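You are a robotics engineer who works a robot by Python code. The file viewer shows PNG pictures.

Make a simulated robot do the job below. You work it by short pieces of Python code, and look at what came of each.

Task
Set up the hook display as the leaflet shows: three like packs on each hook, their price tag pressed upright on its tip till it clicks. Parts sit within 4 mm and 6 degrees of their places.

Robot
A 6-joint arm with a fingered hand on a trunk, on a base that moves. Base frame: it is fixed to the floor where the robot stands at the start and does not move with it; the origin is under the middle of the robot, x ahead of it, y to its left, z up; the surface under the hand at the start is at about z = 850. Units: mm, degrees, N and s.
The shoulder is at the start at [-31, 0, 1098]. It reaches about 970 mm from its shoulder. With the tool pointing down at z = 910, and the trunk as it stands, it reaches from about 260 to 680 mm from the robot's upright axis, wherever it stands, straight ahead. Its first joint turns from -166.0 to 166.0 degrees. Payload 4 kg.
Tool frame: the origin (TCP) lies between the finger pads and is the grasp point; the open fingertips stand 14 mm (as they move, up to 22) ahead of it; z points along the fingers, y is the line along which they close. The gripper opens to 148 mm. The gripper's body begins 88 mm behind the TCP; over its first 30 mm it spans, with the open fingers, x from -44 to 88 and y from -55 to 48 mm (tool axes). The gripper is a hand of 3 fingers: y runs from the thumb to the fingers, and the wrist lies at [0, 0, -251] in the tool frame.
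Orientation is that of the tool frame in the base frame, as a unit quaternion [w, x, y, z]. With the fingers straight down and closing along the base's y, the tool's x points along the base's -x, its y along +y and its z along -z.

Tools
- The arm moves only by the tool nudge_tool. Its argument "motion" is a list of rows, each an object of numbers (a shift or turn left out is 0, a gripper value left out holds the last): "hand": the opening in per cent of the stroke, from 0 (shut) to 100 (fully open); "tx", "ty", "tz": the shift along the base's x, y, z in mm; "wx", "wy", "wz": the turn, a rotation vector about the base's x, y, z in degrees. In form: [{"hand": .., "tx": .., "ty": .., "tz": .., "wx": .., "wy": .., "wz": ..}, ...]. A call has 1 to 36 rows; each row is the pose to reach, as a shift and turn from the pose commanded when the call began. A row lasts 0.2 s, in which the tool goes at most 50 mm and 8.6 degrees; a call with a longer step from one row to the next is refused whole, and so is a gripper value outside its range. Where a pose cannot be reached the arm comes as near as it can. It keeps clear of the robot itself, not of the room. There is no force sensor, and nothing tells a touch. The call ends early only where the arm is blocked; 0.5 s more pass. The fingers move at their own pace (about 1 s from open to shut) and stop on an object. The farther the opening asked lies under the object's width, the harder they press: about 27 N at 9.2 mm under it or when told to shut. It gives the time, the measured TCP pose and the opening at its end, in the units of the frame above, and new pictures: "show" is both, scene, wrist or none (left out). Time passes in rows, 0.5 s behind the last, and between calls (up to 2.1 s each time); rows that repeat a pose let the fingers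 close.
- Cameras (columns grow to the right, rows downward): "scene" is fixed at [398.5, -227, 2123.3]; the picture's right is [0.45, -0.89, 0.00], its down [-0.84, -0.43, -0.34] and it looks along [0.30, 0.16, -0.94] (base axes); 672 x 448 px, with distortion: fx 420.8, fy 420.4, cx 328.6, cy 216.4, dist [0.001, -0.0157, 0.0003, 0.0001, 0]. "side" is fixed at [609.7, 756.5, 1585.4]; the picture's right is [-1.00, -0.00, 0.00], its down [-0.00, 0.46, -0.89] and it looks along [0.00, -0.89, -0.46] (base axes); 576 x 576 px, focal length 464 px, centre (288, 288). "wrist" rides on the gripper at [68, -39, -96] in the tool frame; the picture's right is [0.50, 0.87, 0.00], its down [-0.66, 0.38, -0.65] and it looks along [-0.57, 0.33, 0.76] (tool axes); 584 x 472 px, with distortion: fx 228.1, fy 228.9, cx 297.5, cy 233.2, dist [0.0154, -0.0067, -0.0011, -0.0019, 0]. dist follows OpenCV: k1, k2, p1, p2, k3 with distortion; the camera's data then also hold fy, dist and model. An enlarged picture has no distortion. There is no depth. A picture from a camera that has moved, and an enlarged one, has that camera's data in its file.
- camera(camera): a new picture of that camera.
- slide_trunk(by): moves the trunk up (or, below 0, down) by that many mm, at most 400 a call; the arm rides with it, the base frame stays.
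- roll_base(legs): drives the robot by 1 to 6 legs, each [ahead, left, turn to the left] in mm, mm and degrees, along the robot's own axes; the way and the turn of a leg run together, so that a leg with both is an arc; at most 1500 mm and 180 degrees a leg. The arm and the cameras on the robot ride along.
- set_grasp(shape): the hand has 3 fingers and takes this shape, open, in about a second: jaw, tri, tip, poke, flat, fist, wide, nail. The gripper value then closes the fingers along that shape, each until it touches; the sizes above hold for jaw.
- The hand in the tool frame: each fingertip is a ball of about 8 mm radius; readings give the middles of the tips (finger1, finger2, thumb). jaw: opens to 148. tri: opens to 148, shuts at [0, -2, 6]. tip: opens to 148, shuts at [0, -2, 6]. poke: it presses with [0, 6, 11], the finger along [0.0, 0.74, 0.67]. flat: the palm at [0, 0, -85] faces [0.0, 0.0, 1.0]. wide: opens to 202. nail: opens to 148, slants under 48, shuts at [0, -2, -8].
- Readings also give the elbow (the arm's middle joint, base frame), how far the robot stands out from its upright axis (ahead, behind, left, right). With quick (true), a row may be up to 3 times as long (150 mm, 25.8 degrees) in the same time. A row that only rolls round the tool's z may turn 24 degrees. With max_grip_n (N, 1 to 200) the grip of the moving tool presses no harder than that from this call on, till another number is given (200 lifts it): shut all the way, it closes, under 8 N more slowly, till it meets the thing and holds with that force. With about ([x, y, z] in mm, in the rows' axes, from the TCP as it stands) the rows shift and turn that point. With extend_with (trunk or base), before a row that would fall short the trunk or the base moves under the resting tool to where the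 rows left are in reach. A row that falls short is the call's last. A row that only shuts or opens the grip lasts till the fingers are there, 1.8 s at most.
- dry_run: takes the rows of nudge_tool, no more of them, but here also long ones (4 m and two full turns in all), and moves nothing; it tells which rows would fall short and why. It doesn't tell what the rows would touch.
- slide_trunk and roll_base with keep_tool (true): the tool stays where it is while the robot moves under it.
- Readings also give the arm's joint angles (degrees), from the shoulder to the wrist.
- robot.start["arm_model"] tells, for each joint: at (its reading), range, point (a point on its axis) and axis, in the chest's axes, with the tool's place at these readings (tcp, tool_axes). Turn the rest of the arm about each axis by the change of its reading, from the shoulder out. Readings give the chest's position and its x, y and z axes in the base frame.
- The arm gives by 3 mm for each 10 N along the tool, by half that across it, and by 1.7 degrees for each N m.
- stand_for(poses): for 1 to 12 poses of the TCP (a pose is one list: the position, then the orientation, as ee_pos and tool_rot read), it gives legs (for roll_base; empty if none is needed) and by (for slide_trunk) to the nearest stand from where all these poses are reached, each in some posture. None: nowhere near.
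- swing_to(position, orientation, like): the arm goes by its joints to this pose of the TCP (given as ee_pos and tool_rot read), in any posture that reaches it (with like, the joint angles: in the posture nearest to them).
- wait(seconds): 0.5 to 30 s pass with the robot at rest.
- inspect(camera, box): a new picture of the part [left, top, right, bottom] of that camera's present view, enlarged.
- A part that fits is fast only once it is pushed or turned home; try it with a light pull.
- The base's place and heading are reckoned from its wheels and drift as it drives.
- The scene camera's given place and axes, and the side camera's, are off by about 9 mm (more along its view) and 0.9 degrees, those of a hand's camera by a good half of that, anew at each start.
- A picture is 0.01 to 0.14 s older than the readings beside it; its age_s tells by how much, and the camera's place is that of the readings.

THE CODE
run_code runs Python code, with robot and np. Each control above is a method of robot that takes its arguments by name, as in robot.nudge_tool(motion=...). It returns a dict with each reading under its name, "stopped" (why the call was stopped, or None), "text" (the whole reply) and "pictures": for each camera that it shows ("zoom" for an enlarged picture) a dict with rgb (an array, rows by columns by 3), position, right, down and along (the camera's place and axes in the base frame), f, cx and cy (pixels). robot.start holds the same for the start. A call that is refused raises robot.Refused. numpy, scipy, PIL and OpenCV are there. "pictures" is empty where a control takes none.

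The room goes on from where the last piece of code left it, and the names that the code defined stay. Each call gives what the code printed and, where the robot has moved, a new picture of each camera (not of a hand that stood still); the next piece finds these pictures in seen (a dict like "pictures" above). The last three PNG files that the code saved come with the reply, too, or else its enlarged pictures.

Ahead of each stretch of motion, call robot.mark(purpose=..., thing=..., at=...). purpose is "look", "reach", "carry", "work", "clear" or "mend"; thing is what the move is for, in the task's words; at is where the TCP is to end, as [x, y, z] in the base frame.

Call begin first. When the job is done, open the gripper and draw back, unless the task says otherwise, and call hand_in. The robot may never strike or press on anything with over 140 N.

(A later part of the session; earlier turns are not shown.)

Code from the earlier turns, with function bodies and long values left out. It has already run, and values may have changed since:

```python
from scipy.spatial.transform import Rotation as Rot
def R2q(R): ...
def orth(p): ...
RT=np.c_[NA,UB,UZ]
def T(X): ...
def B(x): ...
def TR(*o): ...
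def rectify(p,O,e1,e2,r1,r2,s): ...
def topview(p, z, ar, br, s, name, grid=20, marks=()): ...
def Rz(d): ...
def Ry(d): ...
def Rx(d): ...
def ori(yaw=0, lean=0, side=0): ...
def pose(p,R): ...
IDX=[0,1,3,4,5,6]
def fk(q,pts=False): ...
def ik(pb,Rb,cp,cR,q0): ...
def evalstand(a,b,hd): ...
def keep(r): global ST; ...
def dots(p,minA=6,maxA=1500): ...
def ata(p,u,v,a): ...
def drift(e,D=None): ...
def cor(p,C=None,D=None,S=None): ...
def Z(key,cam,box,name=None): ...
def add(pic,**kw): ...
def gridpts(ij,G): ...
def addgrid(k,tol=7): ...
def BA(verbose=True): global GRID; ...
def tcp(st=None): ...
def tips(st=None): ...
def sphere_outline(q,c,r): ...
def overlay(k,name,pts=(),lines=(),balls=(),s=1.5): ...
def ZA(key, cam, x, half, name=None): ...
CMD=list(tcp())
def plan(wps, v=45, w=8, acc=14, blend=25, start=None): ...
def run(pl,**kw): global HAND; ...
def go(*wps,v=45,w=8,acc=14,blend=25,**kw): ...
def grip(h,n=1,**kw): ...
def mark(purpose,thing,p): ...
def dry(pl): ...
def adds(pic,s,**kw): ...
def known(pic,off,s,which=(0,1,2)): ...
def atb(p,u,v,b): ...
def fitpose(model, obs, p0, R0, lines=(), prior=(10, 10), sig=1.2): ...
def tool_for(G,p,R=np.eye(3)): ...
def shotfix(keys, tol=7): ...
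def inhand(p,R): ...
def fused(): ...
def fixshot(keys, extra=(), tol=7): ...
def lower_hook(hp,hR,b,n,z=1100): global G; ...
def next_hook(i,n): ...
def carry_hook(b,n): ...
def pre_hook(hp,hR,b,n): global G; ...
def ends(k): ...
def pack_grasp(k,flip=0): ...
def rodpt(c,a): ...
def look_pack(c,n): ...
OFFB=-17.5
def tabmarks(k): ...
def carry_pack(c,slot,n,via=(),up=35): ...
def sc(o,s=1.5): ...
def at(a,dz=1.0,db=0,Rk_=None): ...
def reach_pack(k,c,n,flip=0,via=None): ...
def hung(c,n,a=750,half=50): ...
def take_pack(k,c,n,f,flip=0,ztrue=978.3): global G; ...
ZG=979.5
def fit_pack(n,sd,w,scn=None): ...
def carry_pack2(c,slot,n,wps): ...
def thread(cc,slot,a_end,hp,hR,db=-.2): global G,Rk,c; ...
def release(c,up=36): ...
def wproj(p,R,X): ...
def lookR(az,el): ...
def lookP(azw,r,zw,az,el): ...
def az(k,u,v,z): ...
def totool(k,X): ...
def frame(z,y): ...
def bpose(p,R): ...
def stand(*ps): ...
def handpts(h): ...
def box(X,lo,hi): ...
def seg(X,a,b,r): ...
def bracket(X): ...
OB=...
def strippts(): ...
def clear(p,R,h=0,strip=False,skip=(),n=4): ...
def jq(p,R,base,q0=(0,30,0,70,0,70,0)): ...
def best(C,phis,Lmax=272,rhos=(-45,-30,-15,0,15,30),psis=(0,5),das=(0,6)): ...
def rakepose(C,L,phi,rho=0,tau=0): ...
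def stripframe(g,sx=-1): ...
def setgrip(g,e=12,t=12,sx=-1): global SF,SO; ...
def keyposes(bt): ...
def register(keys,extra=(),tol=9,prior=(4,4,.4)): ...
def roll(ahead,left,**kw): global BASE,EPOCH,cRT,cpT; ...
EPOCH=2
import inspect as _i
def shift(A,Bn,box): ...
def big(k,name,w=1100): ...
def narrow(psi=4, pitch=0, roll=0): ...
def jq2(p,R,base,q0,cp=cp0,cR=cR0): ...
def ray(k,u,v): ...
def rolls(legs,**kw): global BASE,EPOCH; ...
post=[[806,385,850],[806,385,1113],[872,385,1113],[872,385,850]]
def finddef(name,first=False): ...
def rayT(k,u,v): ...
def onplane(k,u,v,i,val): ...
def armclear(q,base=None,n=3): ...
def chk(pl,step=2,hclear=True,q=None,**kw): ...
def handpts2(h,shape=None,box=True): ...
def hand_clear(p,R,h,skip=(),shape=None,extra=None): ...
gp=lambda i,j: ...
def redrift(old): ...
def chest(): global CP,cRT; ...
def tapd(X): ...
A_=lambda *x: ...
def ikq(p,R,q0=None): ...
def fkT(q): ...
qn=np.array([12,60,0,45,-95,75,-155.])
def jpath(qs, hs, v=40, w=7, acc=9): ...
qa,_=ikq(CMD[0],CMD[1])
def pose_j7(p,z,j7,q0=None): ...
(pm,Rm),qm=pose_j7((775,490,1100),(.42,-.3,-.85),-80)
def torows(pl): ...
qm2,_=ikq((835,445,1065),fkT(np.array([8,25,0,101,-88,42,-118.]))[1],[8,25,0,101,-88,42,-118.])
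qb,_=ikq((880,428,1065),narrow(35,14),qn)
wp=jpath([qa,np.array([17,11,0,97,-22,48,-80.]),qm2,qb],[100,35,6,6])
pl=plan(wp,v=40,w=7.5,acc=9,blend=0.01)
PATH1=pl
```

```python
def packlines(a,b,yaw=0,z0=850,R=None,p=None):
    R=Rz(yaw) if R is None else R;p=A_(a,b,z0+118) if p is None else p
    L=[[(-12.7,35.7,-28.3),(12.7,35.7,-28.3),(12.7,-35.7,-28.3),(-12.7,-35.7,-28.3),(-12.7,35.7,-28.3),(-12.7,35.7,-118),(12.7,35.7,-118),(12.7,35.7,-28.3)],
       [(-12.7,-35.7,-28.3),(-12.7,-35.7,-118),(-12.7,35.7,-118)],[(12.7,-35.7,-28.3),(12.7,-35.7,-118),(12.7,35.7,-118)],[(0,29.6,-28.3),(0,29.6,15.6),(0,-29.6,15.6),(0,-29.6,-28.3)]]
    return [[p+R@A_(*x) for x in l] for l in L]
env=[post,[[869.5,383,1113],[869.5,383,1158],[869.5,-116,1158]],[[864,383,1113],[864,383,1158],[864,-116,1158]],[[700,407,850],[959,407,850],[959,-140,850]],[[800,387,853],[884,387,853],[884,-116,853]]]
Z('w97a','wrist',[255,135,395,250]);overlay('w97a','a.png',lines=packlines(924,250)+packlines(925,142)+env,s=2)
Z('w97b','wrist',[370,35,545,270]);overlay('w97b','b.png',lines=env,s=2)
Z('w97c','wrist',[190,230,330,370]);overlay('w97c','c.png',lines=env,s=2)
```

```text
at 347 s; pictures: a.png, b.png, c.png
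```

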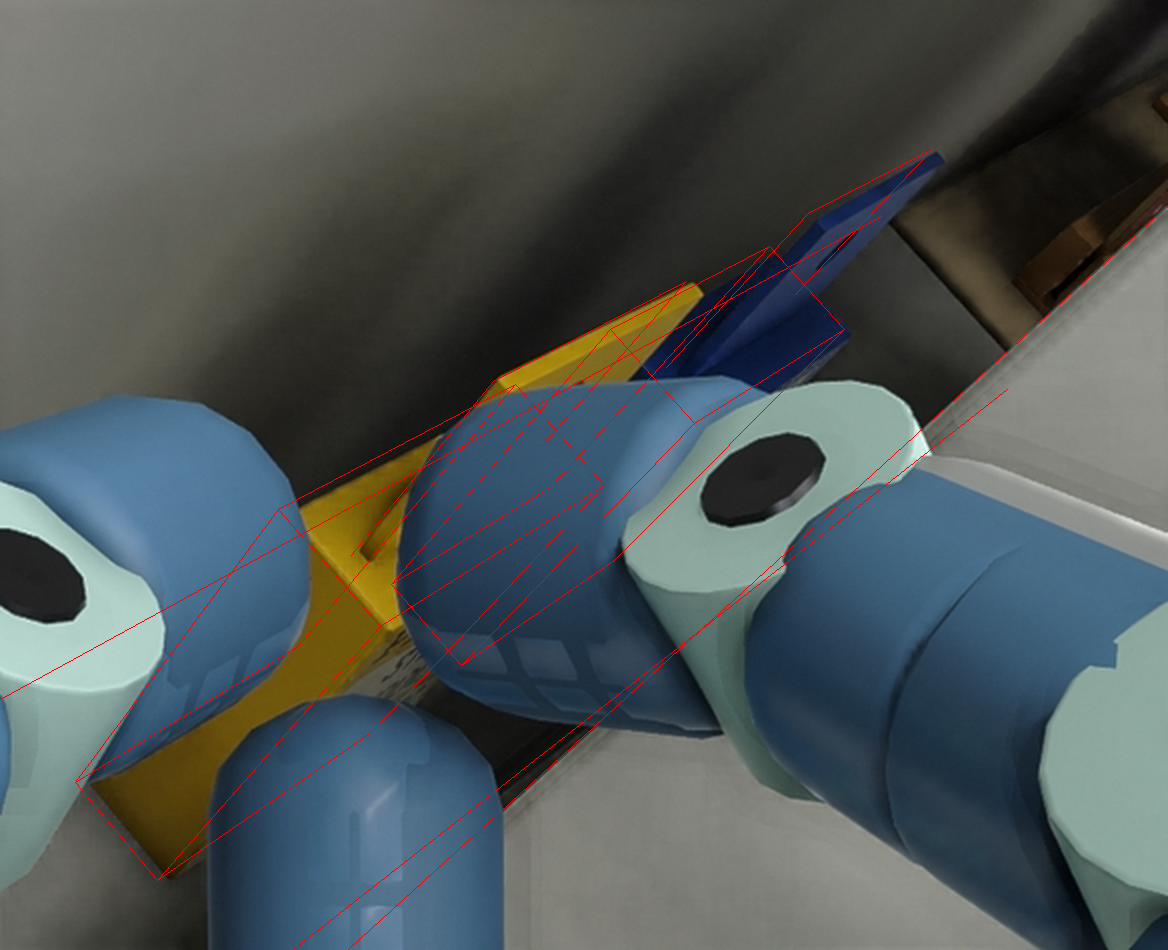

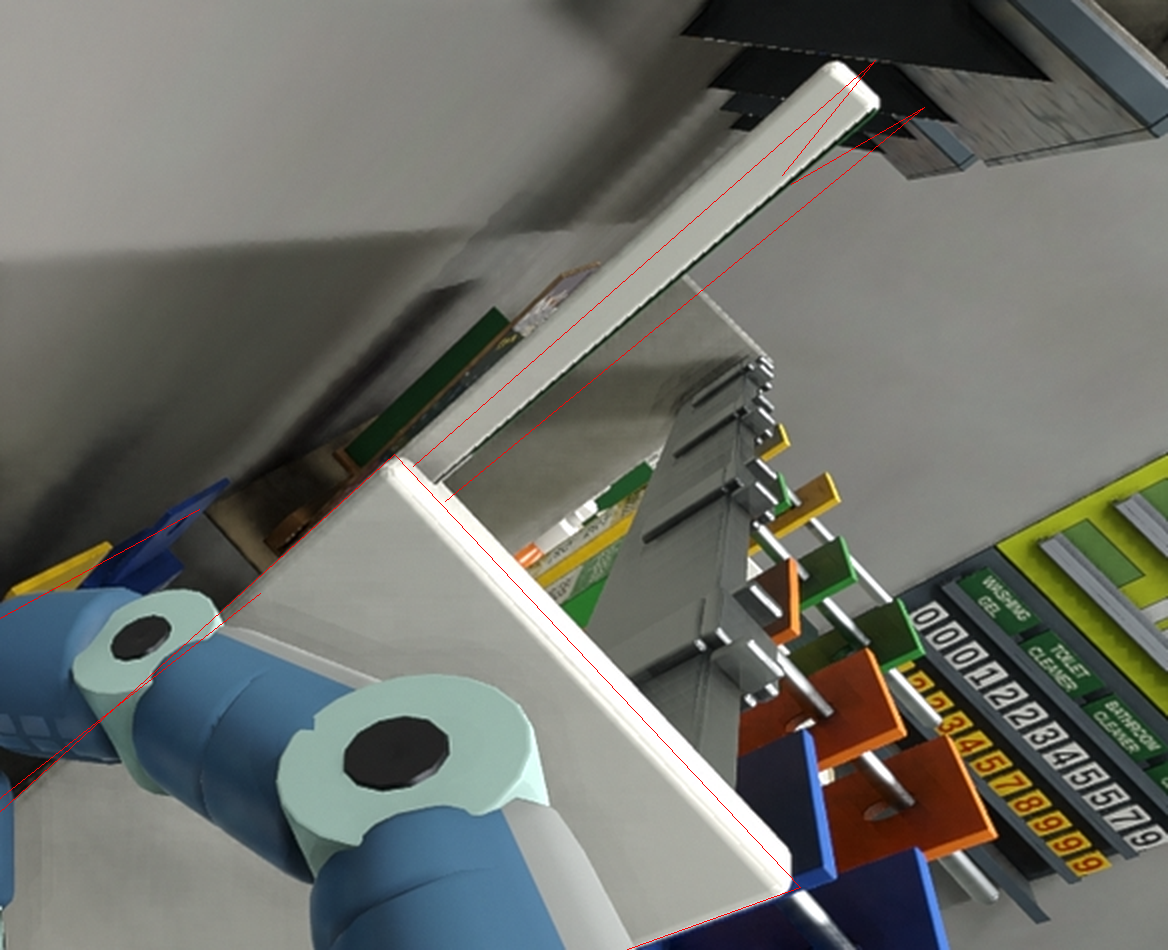

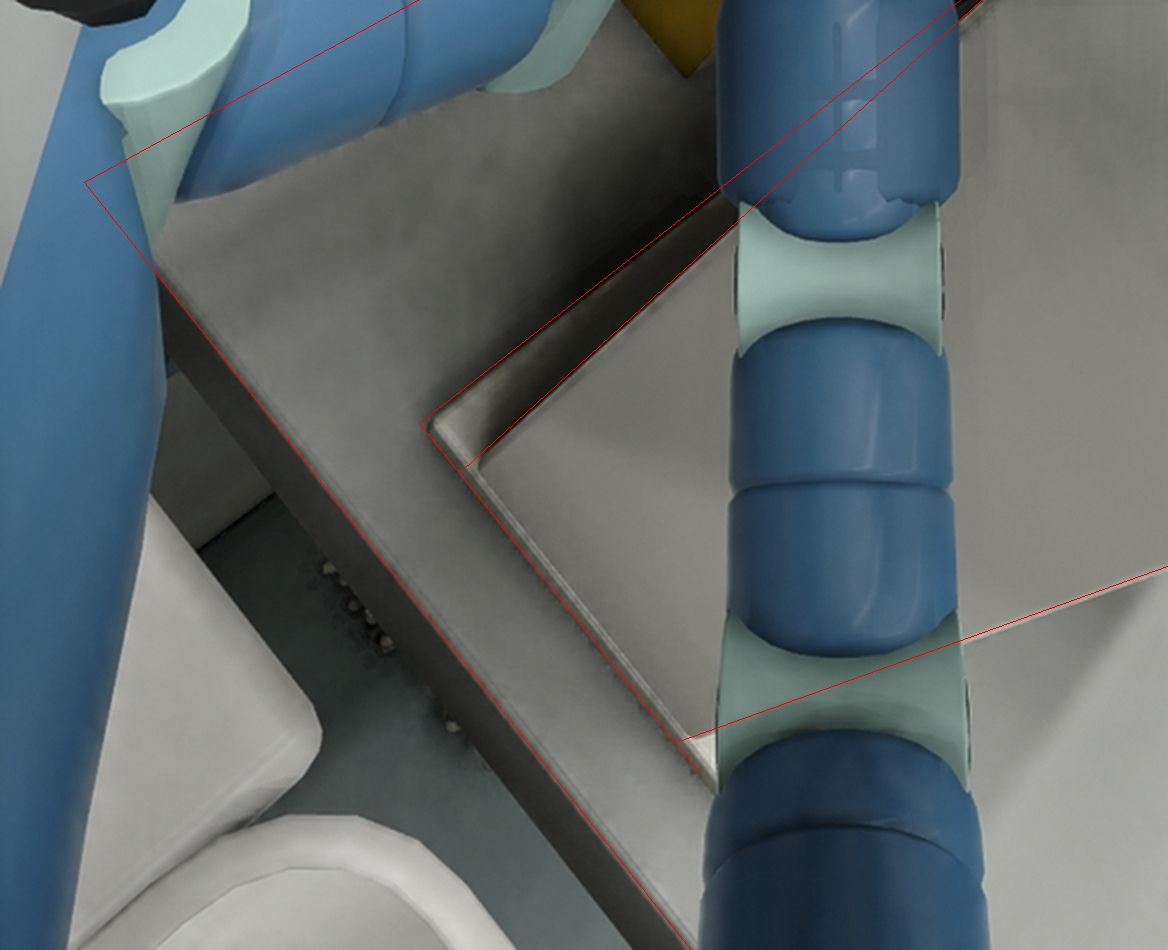

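```python
h=lambda k,u,v:(k,u/2-.5,v/2-.5)
for u,v in [(203,548),(272,495)]: print('wall at floor',onplane(*h('w97c',u,v),2,0))
print('bench corner',onplane('w96b',382,181,2,850),'ledge corner',onplane('w96b',416,167,2,857))
print('bracket tip by a=959',onplane(*h('w97b',683,35),0,959),' by b=297',onplane(*h('w97b',683,35),1,297))
print('side bracket tip',onplane('sd0',60,267,1,297))
print('bracket tri',TR(h('w97b',683,35),('sd0',60,267)))
print('yellow bottom',onplane(*h('w97a',92,785),2,850),onplane(*h('w97a',165,876),2,850),'shoulder',onplane(*h('w97a',392,630),2,939.6))
print('yellow tab',onplane(*h('w97a',503,383),2,983.6),onplane(*h('w97a',698,287),2,983.6))
print('blue tab',onplane(*h('w97a',820,224),2,983.6),onplane(*h('w97a',940,156),2,983.6),'far shoulder',onplane(*h('w97a',850,336),2,939.6))
print('base plate corner',onplane(*h('w97c',433,424),2,855),'post foot',onplane(*h('w97c',480,466),2,855))
s=584/1100
print('tri yellow tab',TR(h('w97a',503,383),('w83a',629*s,482*s)),TR(h('w97a',698,287),('w83a',757*s,660*s)))
print('tri blue tab',TR(h('w97a',820,224),('w83a',845*s,776*s)))
print('post top back',TR(h('w97b',395,460),('w96a',1006/1.8,603/1.8)),'post top front',TR(h('w97b',792,888),('w96a',828/1.8,500/1.8)))
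ZA('sdBr','side',A_(950,300,1270),60,'a.png')
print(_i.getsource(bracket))
```

```text
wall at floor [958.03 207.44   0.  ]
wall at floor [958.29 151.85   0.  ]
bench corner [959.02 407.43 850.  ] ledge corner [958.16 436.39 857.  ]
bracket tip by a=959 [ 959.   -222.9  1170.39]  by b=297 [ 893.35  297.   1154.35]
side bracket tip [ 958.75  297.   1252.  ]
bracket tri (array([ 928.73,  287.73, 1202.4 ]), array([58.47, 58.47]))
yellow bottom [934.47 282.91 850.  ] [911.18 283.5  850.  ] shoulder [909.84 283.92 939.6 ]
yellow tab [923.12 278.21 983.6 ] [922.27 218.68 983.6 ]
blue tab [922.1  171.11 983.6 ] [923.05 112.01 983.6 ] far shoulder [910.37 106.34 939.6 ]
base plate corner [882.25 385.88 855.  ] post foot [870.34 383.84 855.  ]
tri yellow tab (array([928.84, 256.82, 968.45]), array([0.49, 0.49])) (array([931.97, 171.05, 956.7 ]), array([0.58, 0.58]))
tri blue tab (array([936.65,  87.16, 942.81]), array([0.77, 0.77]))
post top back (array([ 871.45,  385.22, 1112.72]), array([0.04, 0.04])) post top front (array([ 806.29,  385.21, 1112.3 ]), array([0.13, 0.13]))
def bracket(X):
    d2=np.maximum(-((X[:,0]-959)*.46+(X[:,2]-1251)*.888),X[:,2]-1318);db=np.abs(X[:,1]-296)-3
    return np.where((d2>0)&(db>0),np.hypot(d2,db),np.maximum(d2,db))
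at 347 s; pictures: a.png
```

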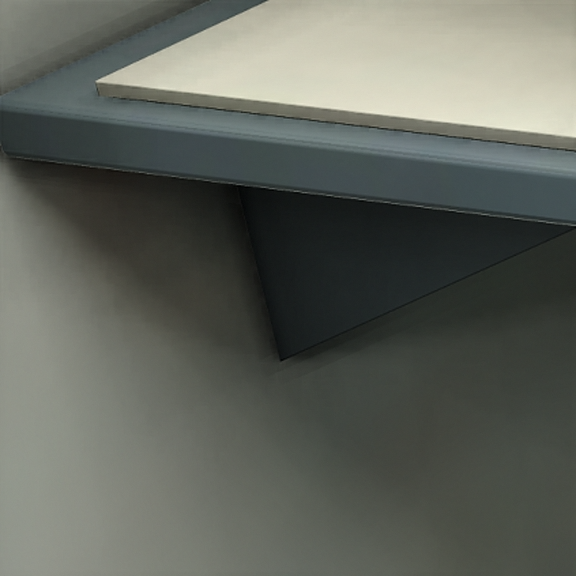

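```python
OB['wall']=lambda X:958.7-X[:,0]
OB['panel']=lambda X:box(X,[865,-116,850],[871.2,383,1158])
OB['post']=lambda X:box(X,[806,377,850],[871.2,385,1113])
OB['plate']=lambda X:box(X,[790,-118,850],[883,386.5,855])
def sides(p,R,h,extra=None):
    S=handpts2(h)
    if extra is not None: S=np.r_[S,extra]
    X=p+S[:,:3]@R.T
    return (OB['wall'](X)-S[:,3]).min(),(np.minimum(OB['post'](X),OB['panel'](X))-S[:,3]).min()
def centre_a(b,z,R,h,extra=None,lo=860,hi=935):
    aa=np.arange(lo,hi,.25);c=np.array([sides(A_(a,b,z),R,h,extra) for a in aa]);i=np.argmax(c.min(1));return aa[i],c[i]
for b,psi,pit in [(410,26,14),(395,20,14),(380,15,13),(365,11,11),(350,8,9),(335,7,6),(320,5,3),(308,4,0),(301,3,0),(300,1.5,0)]:
    R=narrow(psi,pit);z=1030;a,c=centre_a(b,z,R,6);q,e=ikq((a,b,z),R,qn);print(b,psi,pit,'a',a,np.round(c,1),np.round(q[IDX]),round(e,1),armclear(q,n=2))
```

```text
410 26 14 a 904.0 [20.7 20.7] [   6.   43.   82. -102.   57. -136.] 0.0 [(23.3, 'tap', 'fore'), (111.3, 'wall', 'wrist')]
395 20 14 a 906.5 [12.6 12.8] [   6.   46.   74.  -95.   60. -142.] 0.0 [(24.5, 'tap', 'fore'), (86.1, 'wall', 'wrist')]
380 15 13 a 908.25 [6.5 6.6] [   6.   50.   67.  -91.   64. -146.] 0.0 [(27.7, 'tap', 'fore'), (65.4, 'wall', 'wrist')]
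365 11 11 a 909.5 [2.  1.9] [   7.   54.   60.  -90.   68. -148.] 0.0 [(32.3, 'tap', 'fore'), (49.0, 'wall', 'wrist')]
350 8 9 a 908.75 [0.4 0.4] [   8.   58.   55.  -90.   71. -150.] 0.0 [(38.0, 'wall', 'wrist'), (39.2, 'tap', 'wrist')]
335 7 6 a 908.75 [-0.4 -0.3] [   9.   60.   52.  -92.   72. -150.] 0.0 [(33.9, 'wall', 'wrist'), (36.8, 'tap', 'wrist')]
320 5 3 a 907.25 [-0.4 -0.2] [  10.   64.   47.  -94.   75. -151.] 0.0 [(27.2, 'wall', 'wrist'), (38.4, 'tap', 'wrist')]
308 4 0 a 906.25 [-0.1 -0.4] [  11.   66.   43.  -96.   76. -151.] 0.0 [(24.0, 'wall', 'wrist'), (45.3, 'tap', 'wrist')]
301 3 0 a 905.75 [-0.4 -0.2] [  11.   68.   40.  -95.   76. -153.] 0.0 [(20.7, 'wall', 'wrist'), (49.8, 'tap', 'wrist')]
300 1.5 0 a 904.75 [-0.4 -0.2] [  11.   70.   36.  -94.   77. -155.] 0.0 [(16.1, 'wall', 'wrist'), (48.1, 'tap', 'wrist')]
at 347 s; pictures: none, as the robot has not moved
```

```python
ENT=[(410,26,14,904),(395,20,14,906.5),(380,15,13,908.2),(365,11,11,909.3),(350,8,9,908.8),(335,7,6,908.7),(320,5,3,907.2),(308,4,0,906.2),(301,3,0,905.7)]
wps=[(A_(898,416,1045),narrow(28,14),6,14),(A_(906.5,395,1033),narrow(20,14),6,12),(A_(908.2,378,1030),narrow(14.5,13),6,8)]
pl=plan(wps,v=14,w=3.5,acc=5,blend=8);chk(pl,1)
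mark('look','depth the fingers can reach in the gap',wps[-1][0])
run(pl);fused()
Z('w98','wrist',[0,0,584,472]);overlay('w98','a.png',lines=packlines(922.7,248)+packlines(922.3,141.5)+env,s=2)
ZA('sc98','scene',A_(900,430,1030),70,'b.png')
```

```text
0 [ 882.  427. 1062.] [   6   33   95 -112   52 -130] 0.0 [(30.6, 'tap', 'fore'), (162.4, 'wall', 'wrist')] [(24.3, 'post', 'f1'), (26.2, 'panel', 'f1')]
1 [ 887.  423. 1057.] [   6   35   92 -110   53 -132] 0.0 [(28.6, 'tap', 'fore'), (150.7, 'wall', 'wrist')] [(23.2, 'post', 'f1'), (25.0, 'panel', 'f1')]
2 [ 895.  418. 1049.] [   6   38   88 -106   55 -134] 0.0 [(24.7, 'tap', 'fore'), (132.9, 'wall', 'wrist')] [(22.3, 'post', 'f1'), (24.0, 'panel', 'f1')]
3 [ 900.  411. 1042.] [   6   41   83 -102   56 -137] 0.0 [(22.9, 'tap', 'fore'), (116.3, 'wall', 'wrist')] [(19.4, 'post', 'f1'), (21.1, 'panel', 'f1')]
4 [ 903.  403. 1037.] [   6   44   79  -98   58 -140] 0.0 [(24.0, 'tap', 'fore'), (100.6, 'wall', 'wrist')] [(15.2, 'post', 'f1'), (16.7, 'panel', 'f1')]
5 [ 906.  395. 1034.] [   6   46   75  -95   60 -142] 0.0 [(24.8, 'tap', 'fore'), (87.0, 'wall', 'wrist')] [(12.3, 'post', 'f1'), (13.1, 'wall', 'thumb')]
6 [ 907.  388. 1032.] [   6   48   71  -93   62 -144] 0.0 [(26.4, 'tap', 'fore'), (76.7, 'wall', 'wrist')] [(9.5, 'post', 'f1'), (9.9, 'wall', 'thumb')]
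7 [ 908.  381. 1031.] [   6   50   68  -92   64 -146] 0.0 [(27.7, 'tap', 'fore'), (67.6, 'wall', 'wrist')] [(6.7, 'post', 'f1'), (7.3, 'wall', 'thumb')]
8 [ 908.  378. 1030.] [   6   51   66  -91   64 -146] 0.0 [(28.7, 'tap', 'fore'), (63.5, 'wall', 'wrist')] [(5.7, 'post', 'f1'), (6.1, 'wall', 'thumb')]
t 348.7 rows 9 tcp [ 908.16  376.89 1029.8 ] err [-0.04 -1.11 -0.2 ] [ 0.18 -0.1   0.06] gap 9.2 tips [[11.3, 5.8, 4.6], [-10.4, 5.3, 5.3], [0.6, -11.4, 5.3]] q [   6.   50.    0.   67.  -91.   64. -146.]
read-CMD [-0.04 -1.11 -0.2 ] cam-CMD [ 0.18 -1.17  0.54]
at 349 s; pictures: scene, wrist, side, a.png, b.png
```

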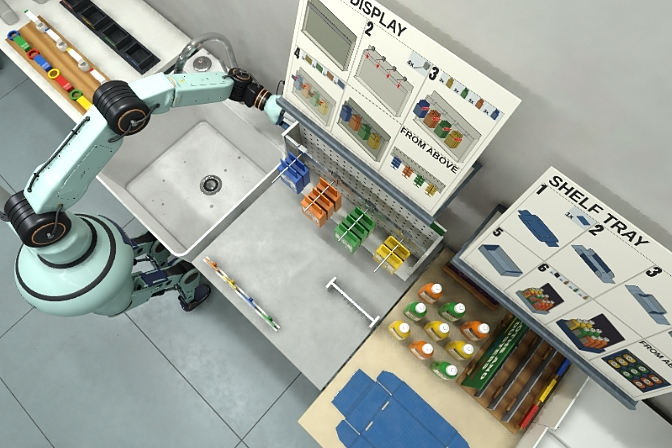

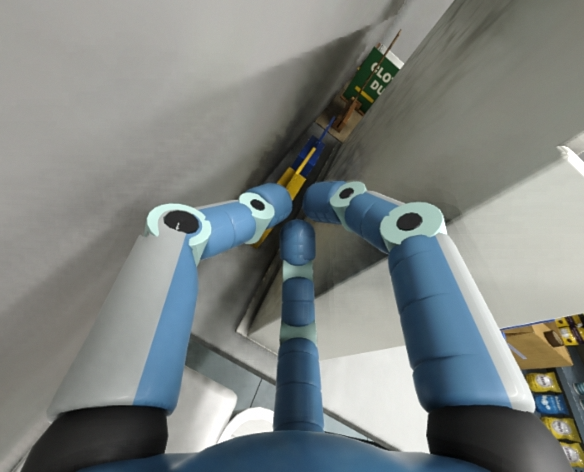

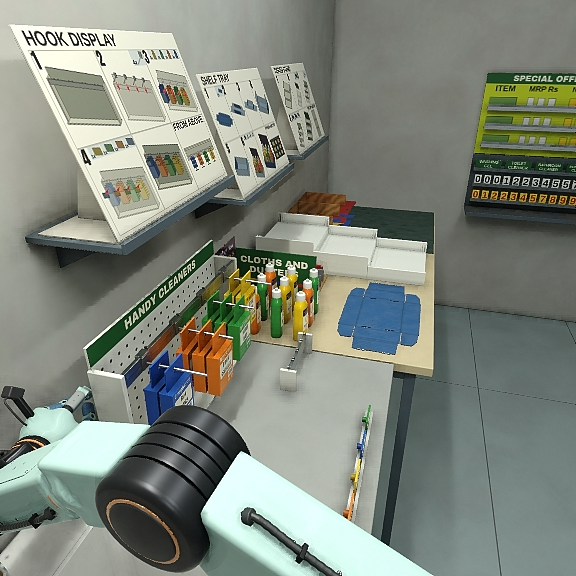

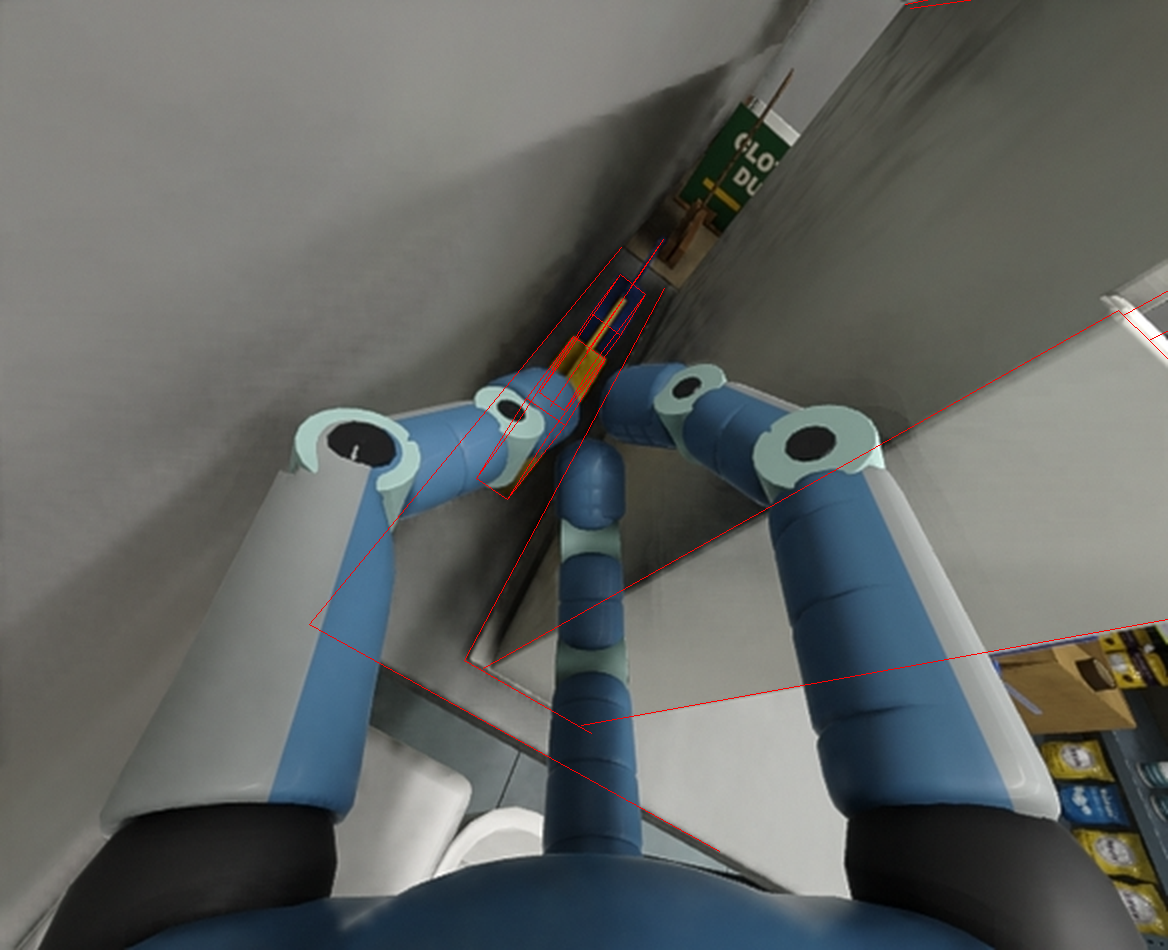

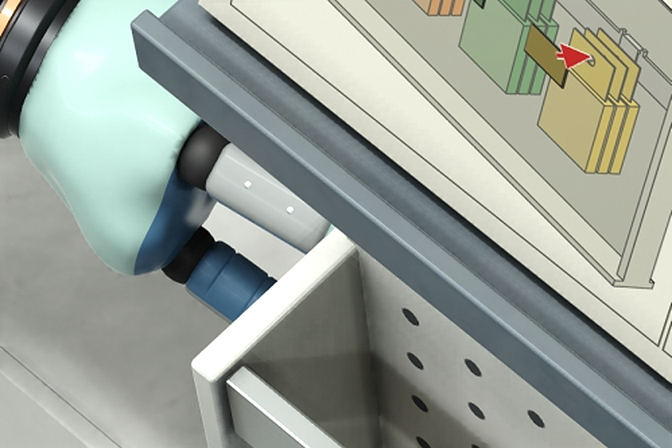

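```python
Z('w98a','wrist',[270,110,360,200]);overlay('w98a','a.png',lines=packlines(922.7,248)+packlines(922.3,141.5),s=2)
go((A_(909.3,364,1030),narrow(11,11),6),(A_(908.8,349,1030),narrow(8,9),6),v=7,w=2,acc=4,blend=4);fused()
Z('w99','wrist',[0,0,584,472],'b.png')
```

```text
t 350.3 rows 6 tcp [ 908.82  349.86 1029.  ] err [ 0.02  0.86 -1.  ] [ 0.09 -0.02  0.07] gap 9.2 tips [[11.3, 5.8, 4.6], [-10.4, 5.3, 5.3], [0.6, -11.4, 5.3]] q [   8.   57.    0.   55.  -90.   71. -150.]
read-CMD [ 0.02  0.86 -1.  ] cam-CMD [ 1.06  1.11 -0.13]
at 350 s; pictures: scene, wrist, side, a.png, b.png
```

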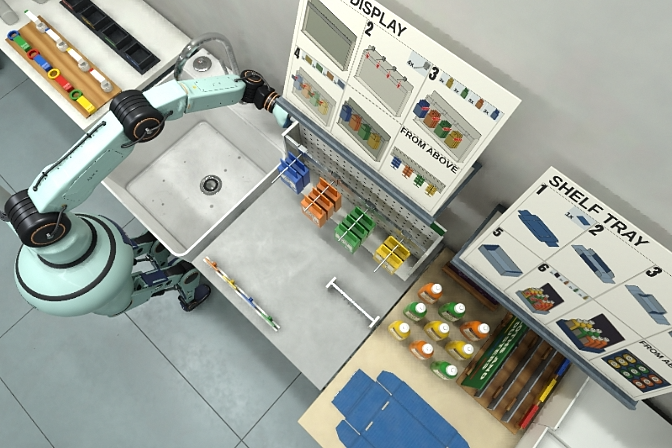

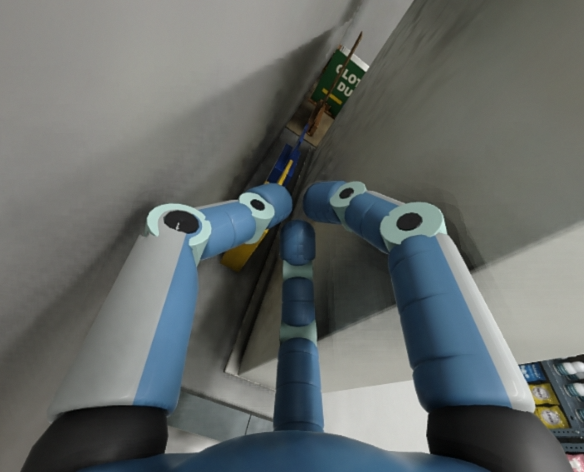

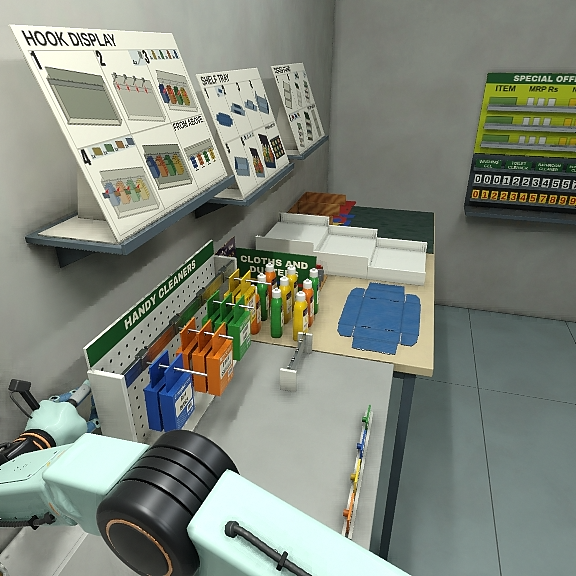

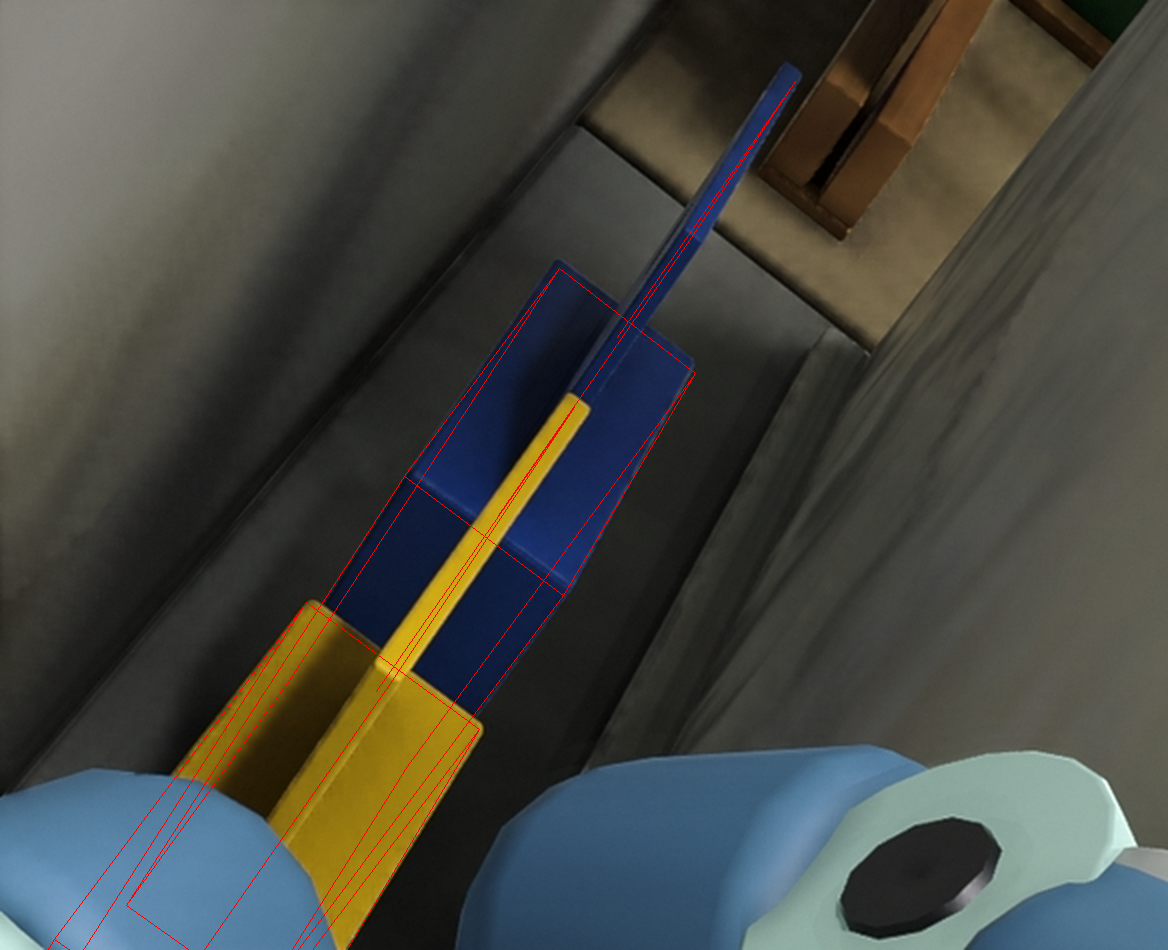

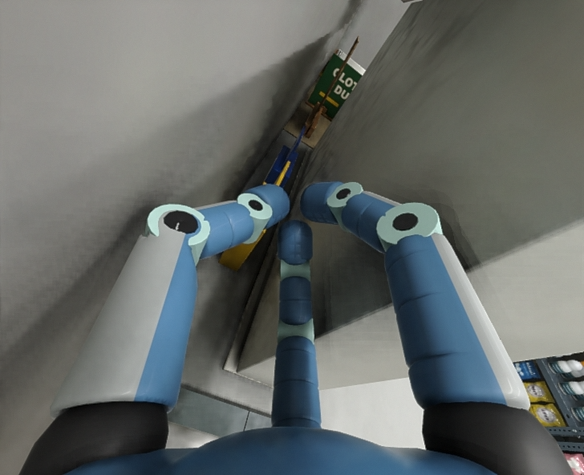

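```python
go((A_(908.7,335,1028),narrow(7,6),6),(A_(907.2,320,1025),narrow(5,3),6),v=7,w=2,acc=4,blend=4);fused()
p,R=tcp();assert np.linalg.norm(p-CMD[0])<3
go((A_(906.2,308,1022),narrow(4,0.5),6),(A_(905.8,303,1022),narrow(3.3,0),6),v=5,w=1.5,acc=4,blend=3);fused()
Z('w100','wrist',[0,0,584,472]);overlay('w100','a.png',lines=packlines(922.7,248)+packlines(922.3,141.5)+env,s=2)
ZA('sc100','scene',A_(880,400,1040),55,'b.png');ZA('sd100','side',A_(900,410,1040),75,'c.png')
```

```text
t 352.1 rows 6 tcp [ 906.68  319.7  1024.1 ] err [-0.52 -0.3  -0.9 ] [-0.06 -0.04 -0.07] gap 9.2 tips [[11.3, 5.8, 4.6], [-10.4, 5.3, 5.3], [0.6, -11.4, 5.3]] q [  10.   64.    0.   47.  -94.   75. -150.]
read-CMD [-0.52 -0.3  -0.9 ] cam-CMD [ 0.33 -1.6  -0.45]
t 353.3 rows 5 tcp [ 904.52  301.33 1020.6 ] err [-1.28 -1.67 -1.4 ] [-0.1  -0.13 -0.03] gap 9.2 tips [[11.3, 5.8, 4.6], [-10.4, 5.3, 5.3], [0.6, -11.4, 5.3]] q [  11.   68.    0.   42.  -96.   76. -151.]
read-CMD [-1.28 -1.67 -1.4 ] cam-CMD [-1.81 -1.51 -0.31]
at 353 s; pictures: scene, wrist, side, a.png, b.png, c.png
```

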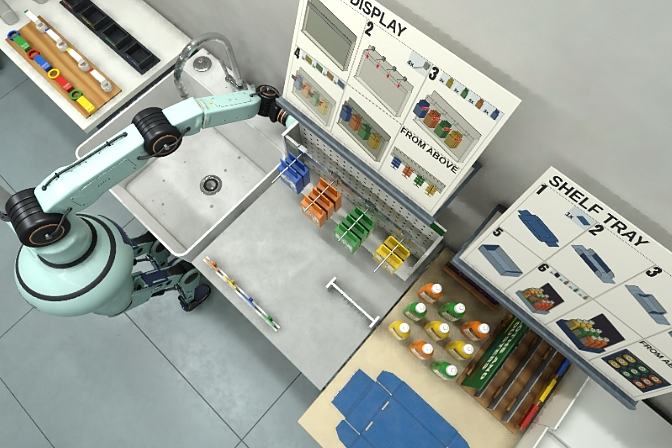

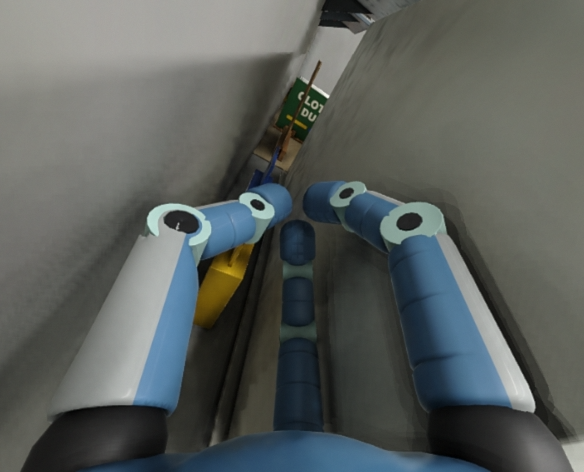

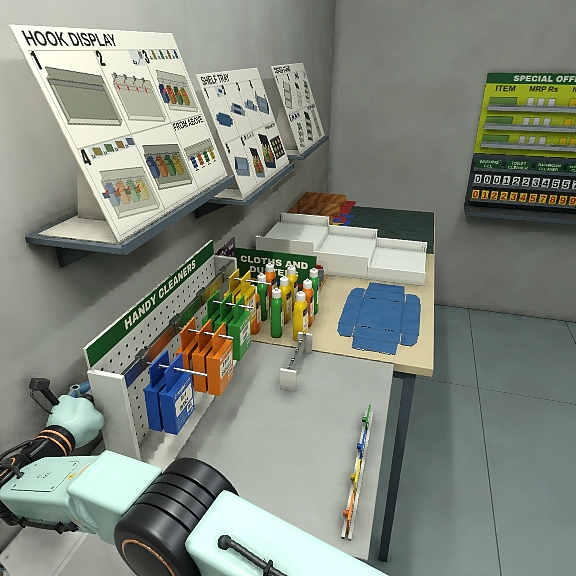

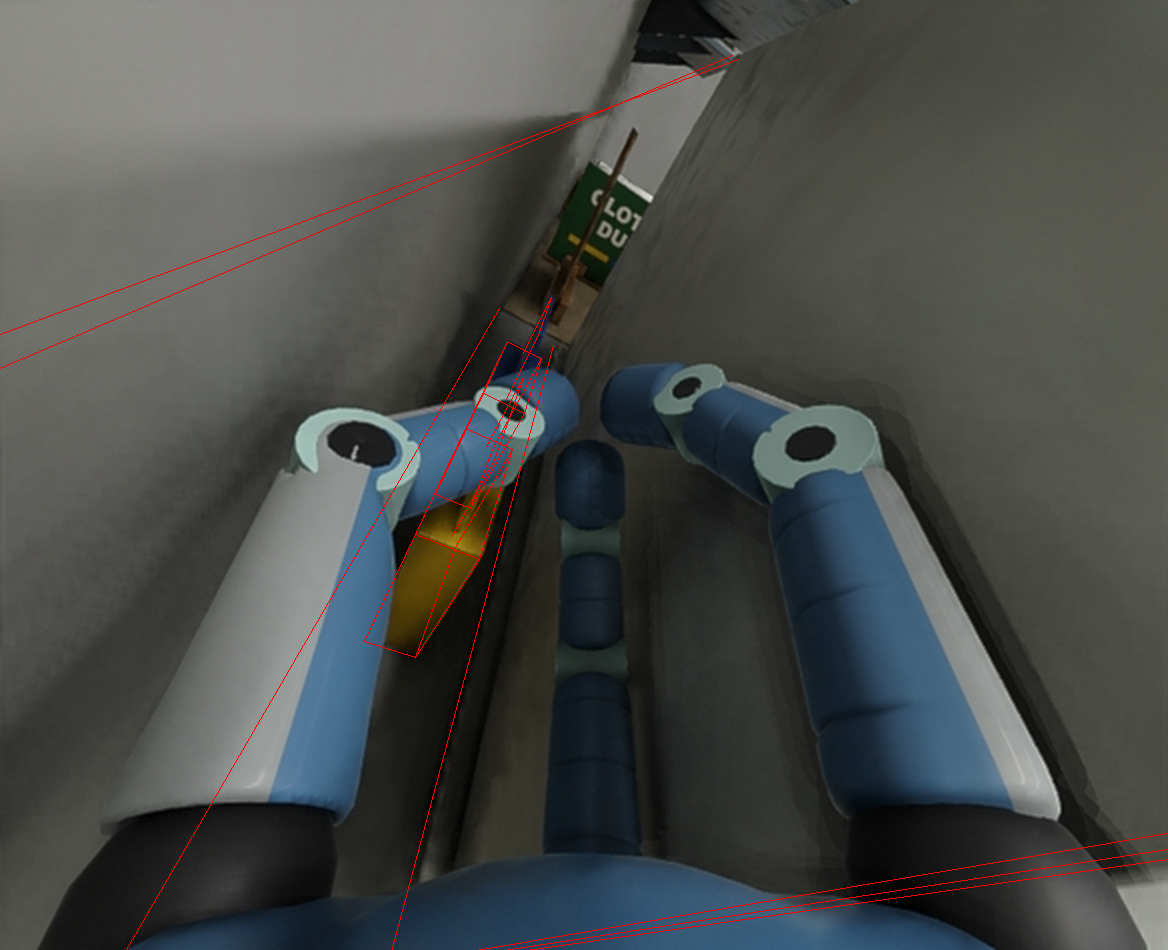

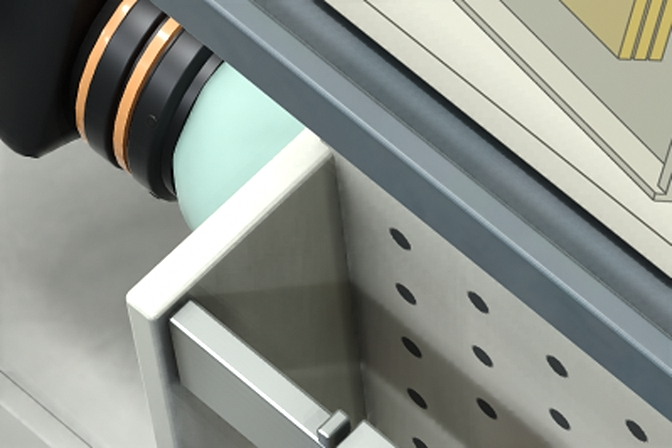

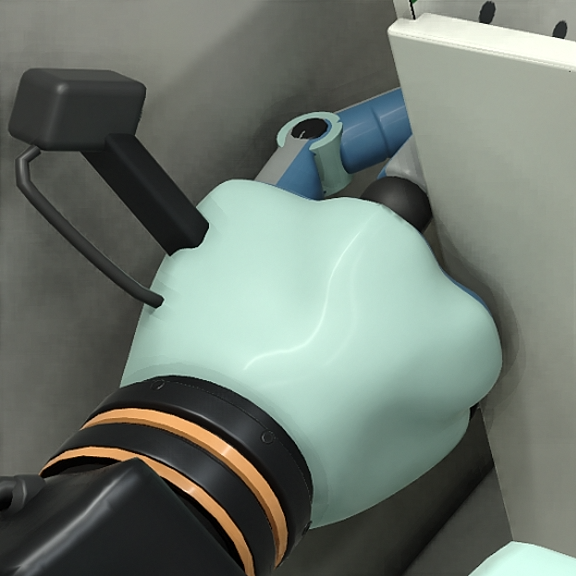

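```python
for b in (300.5,298.5,296.5,294.5,292.5):
    run([(A_(906,b,1022),narrow(3.3,0),6.)]);f=fused();e=f-CMD[0];print(b,np.round(f,1))
    if e[1]>1.2: break
ZA('sd101','side',A_(880,390,1030),50,'c.png')
```

```text
t 354.2 rows 1 tcp [ 904.08  301.84 1020.1 ] err [-1.92  1.34 -1.9 ] [-0.16 -0.08  0.02] gap 8.2 tips [[10.6, 8.0, 6.0], [-10.4, 5.3, 5.3], [0.4, -12.8, 6.1]] q [  11.   68.    0.   41.  -96.   76. -151.]
read-CMD [-1.92  1.34 -1.9 ] cam-CMD [-1.51 -1.27 -1.47]
300.5 [ 904.3  300.5 1020.3]
t 354.7 rows 1 tcp [ 904.83  299.76 1020.  ] err [-1.17  1.26 -2.  ] [-0.11 -0.02 -0.14] gap 8.2 tips [[10.6, 8.0, 6.0], [-10.4, 5.3, 5.3], [0.4, -12.8, 6.1]] q [  11.   68.    0.   40.  -96.   76. -152.]
read-CMD [-1.17  1.26 -2.  ] cam-CMD [-0.72  0.46 -0.92]
298.5 [ 905.1  299.4 1020.5]
t 355.0 rows 1 tcp [ 905.03  299.4  1020.1 ] err [-0.97  2.9  -1.9 ] [-0.23 -0.04 -0.03] gap 8.2 tips [[10.6, 8.0, 6.0], [-10.4, 5.3, 5.3], [0.4, -12.8, 6.1]] q [  11.   68.    0.   40.  -96.   76. -152.]
read-CMD [-0.97  2.9  -1.9 ] cam-CMD [-0.4   1.88 -0.63]
296.5 [ 905.3  298.9 1020.7]
at 355 s; pictures: scene, wrist, side, c.png
```

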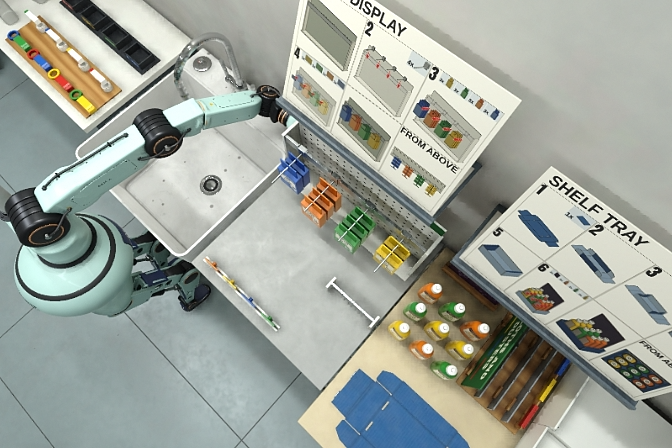

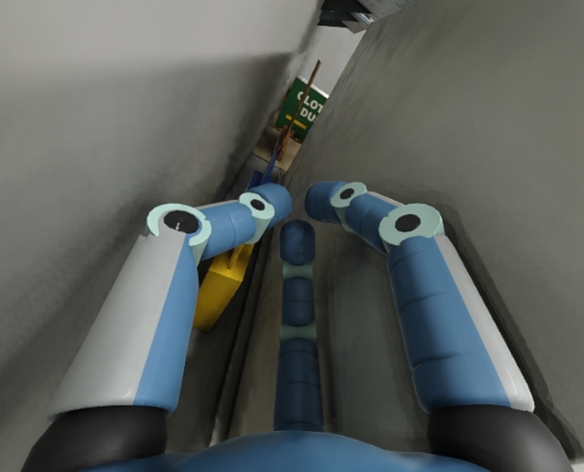

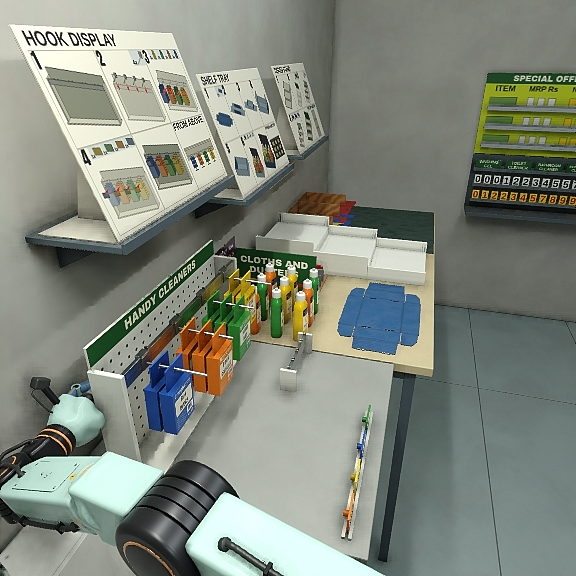

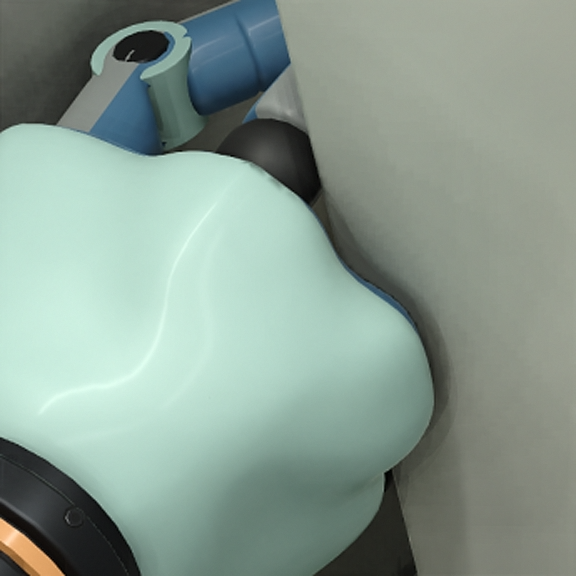

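```python
print('blue tab',onplane(*h('w98a',697,233),2,983.6),onplane(*h('w98a',792,68),2,983.6),'shoulder',onplane(*h('w98a',410,472),2,939.6),onplane(*h('w98a',570,590),2,939.6))
print('yellow tab',onplane(*h('w98a',390,668),2,983.6),onplane(*h('w98a',579,400),2,983.6))
wps=[(A_(906.2,308,1022),narrow(4,0.5),6,8),(A_(907.2,320,1025),narrow(5,3),6,10),(A_(908.7,335,1028),narrow(7,6),6,10),(A_(908.8,349,1030),narrow(8,9),6,10),(A_(909.3,364,1030),narrow(11,11),6,12),
     (A_(908.2,378,1030),narrow(14.5,13),6,14),(A_(906.5,395,1033),narrow(20,14),6,16),(A_(898,416,1045),narrow(28,14),6,20),(PATH1[-1][0],PATH1[-1][1],6,20)]
pl=plan(wps,w=4,acc=5,blend=4);print(len(pl))
ZA('sd102','side',rodpt('blue',755)+[0,0,-10],55,'a.png');ZA('sc102','scene',rodpt('blue',755),55,'b.png')
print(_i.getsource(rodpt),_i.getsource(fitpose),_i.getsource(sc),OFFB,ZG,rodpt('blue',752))
mark('clear','gap behind the display',wps[-1][0]);run(pl)
```

```text
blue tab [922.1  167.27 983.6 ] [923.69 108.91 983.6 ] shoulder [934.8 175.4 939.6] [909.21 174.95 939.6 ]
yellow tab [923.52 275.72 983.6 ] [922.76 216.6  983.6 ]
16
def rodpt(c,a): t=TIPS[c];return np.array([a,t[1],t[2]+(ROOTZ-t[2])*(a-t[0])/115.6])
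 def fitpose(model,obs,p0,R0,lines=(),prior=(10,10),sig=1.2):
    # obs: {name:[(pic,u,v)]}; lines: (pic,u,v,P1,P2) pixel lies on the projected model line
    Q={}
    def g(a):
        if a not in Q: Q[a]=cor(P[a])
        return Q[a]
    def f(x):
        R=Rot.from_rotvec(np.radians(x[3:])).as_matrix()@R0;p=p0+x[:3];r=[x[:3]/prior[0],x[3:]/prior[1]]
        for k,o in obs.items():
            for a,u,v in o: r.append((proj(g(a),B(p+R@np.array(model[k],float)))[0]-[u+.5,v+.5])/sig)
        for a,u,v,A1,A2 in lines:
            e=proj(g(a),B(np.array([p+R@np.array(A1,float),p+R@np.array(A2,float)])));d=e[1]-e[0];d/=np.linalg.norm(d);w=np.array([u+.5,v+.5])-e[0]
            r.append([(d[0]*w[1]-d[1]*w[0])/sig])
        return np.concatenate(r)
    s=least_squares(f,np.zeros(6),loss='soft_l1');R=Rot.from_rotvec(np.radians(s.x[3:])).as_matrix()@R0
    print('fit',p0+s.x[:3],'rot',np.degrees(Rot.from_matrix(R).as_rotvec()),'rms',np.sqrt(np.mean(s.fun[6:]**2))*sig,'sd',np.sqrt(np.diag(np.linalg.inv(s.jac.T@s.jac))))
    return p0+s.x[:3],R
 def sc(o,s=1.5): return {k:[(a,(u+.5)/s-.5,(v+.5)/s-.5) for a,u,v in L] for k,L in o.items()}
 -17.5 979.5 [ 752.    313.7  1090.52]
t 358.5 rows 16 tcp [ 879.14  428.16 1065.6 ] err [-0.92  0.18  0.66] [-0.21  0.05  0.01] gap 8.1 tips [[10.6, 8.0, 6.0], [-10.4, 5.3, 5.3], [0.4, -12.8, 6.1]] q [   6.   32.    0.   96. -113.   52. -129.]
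at 359 s; pictures: scene, wrist, side, a.png, b.png
```

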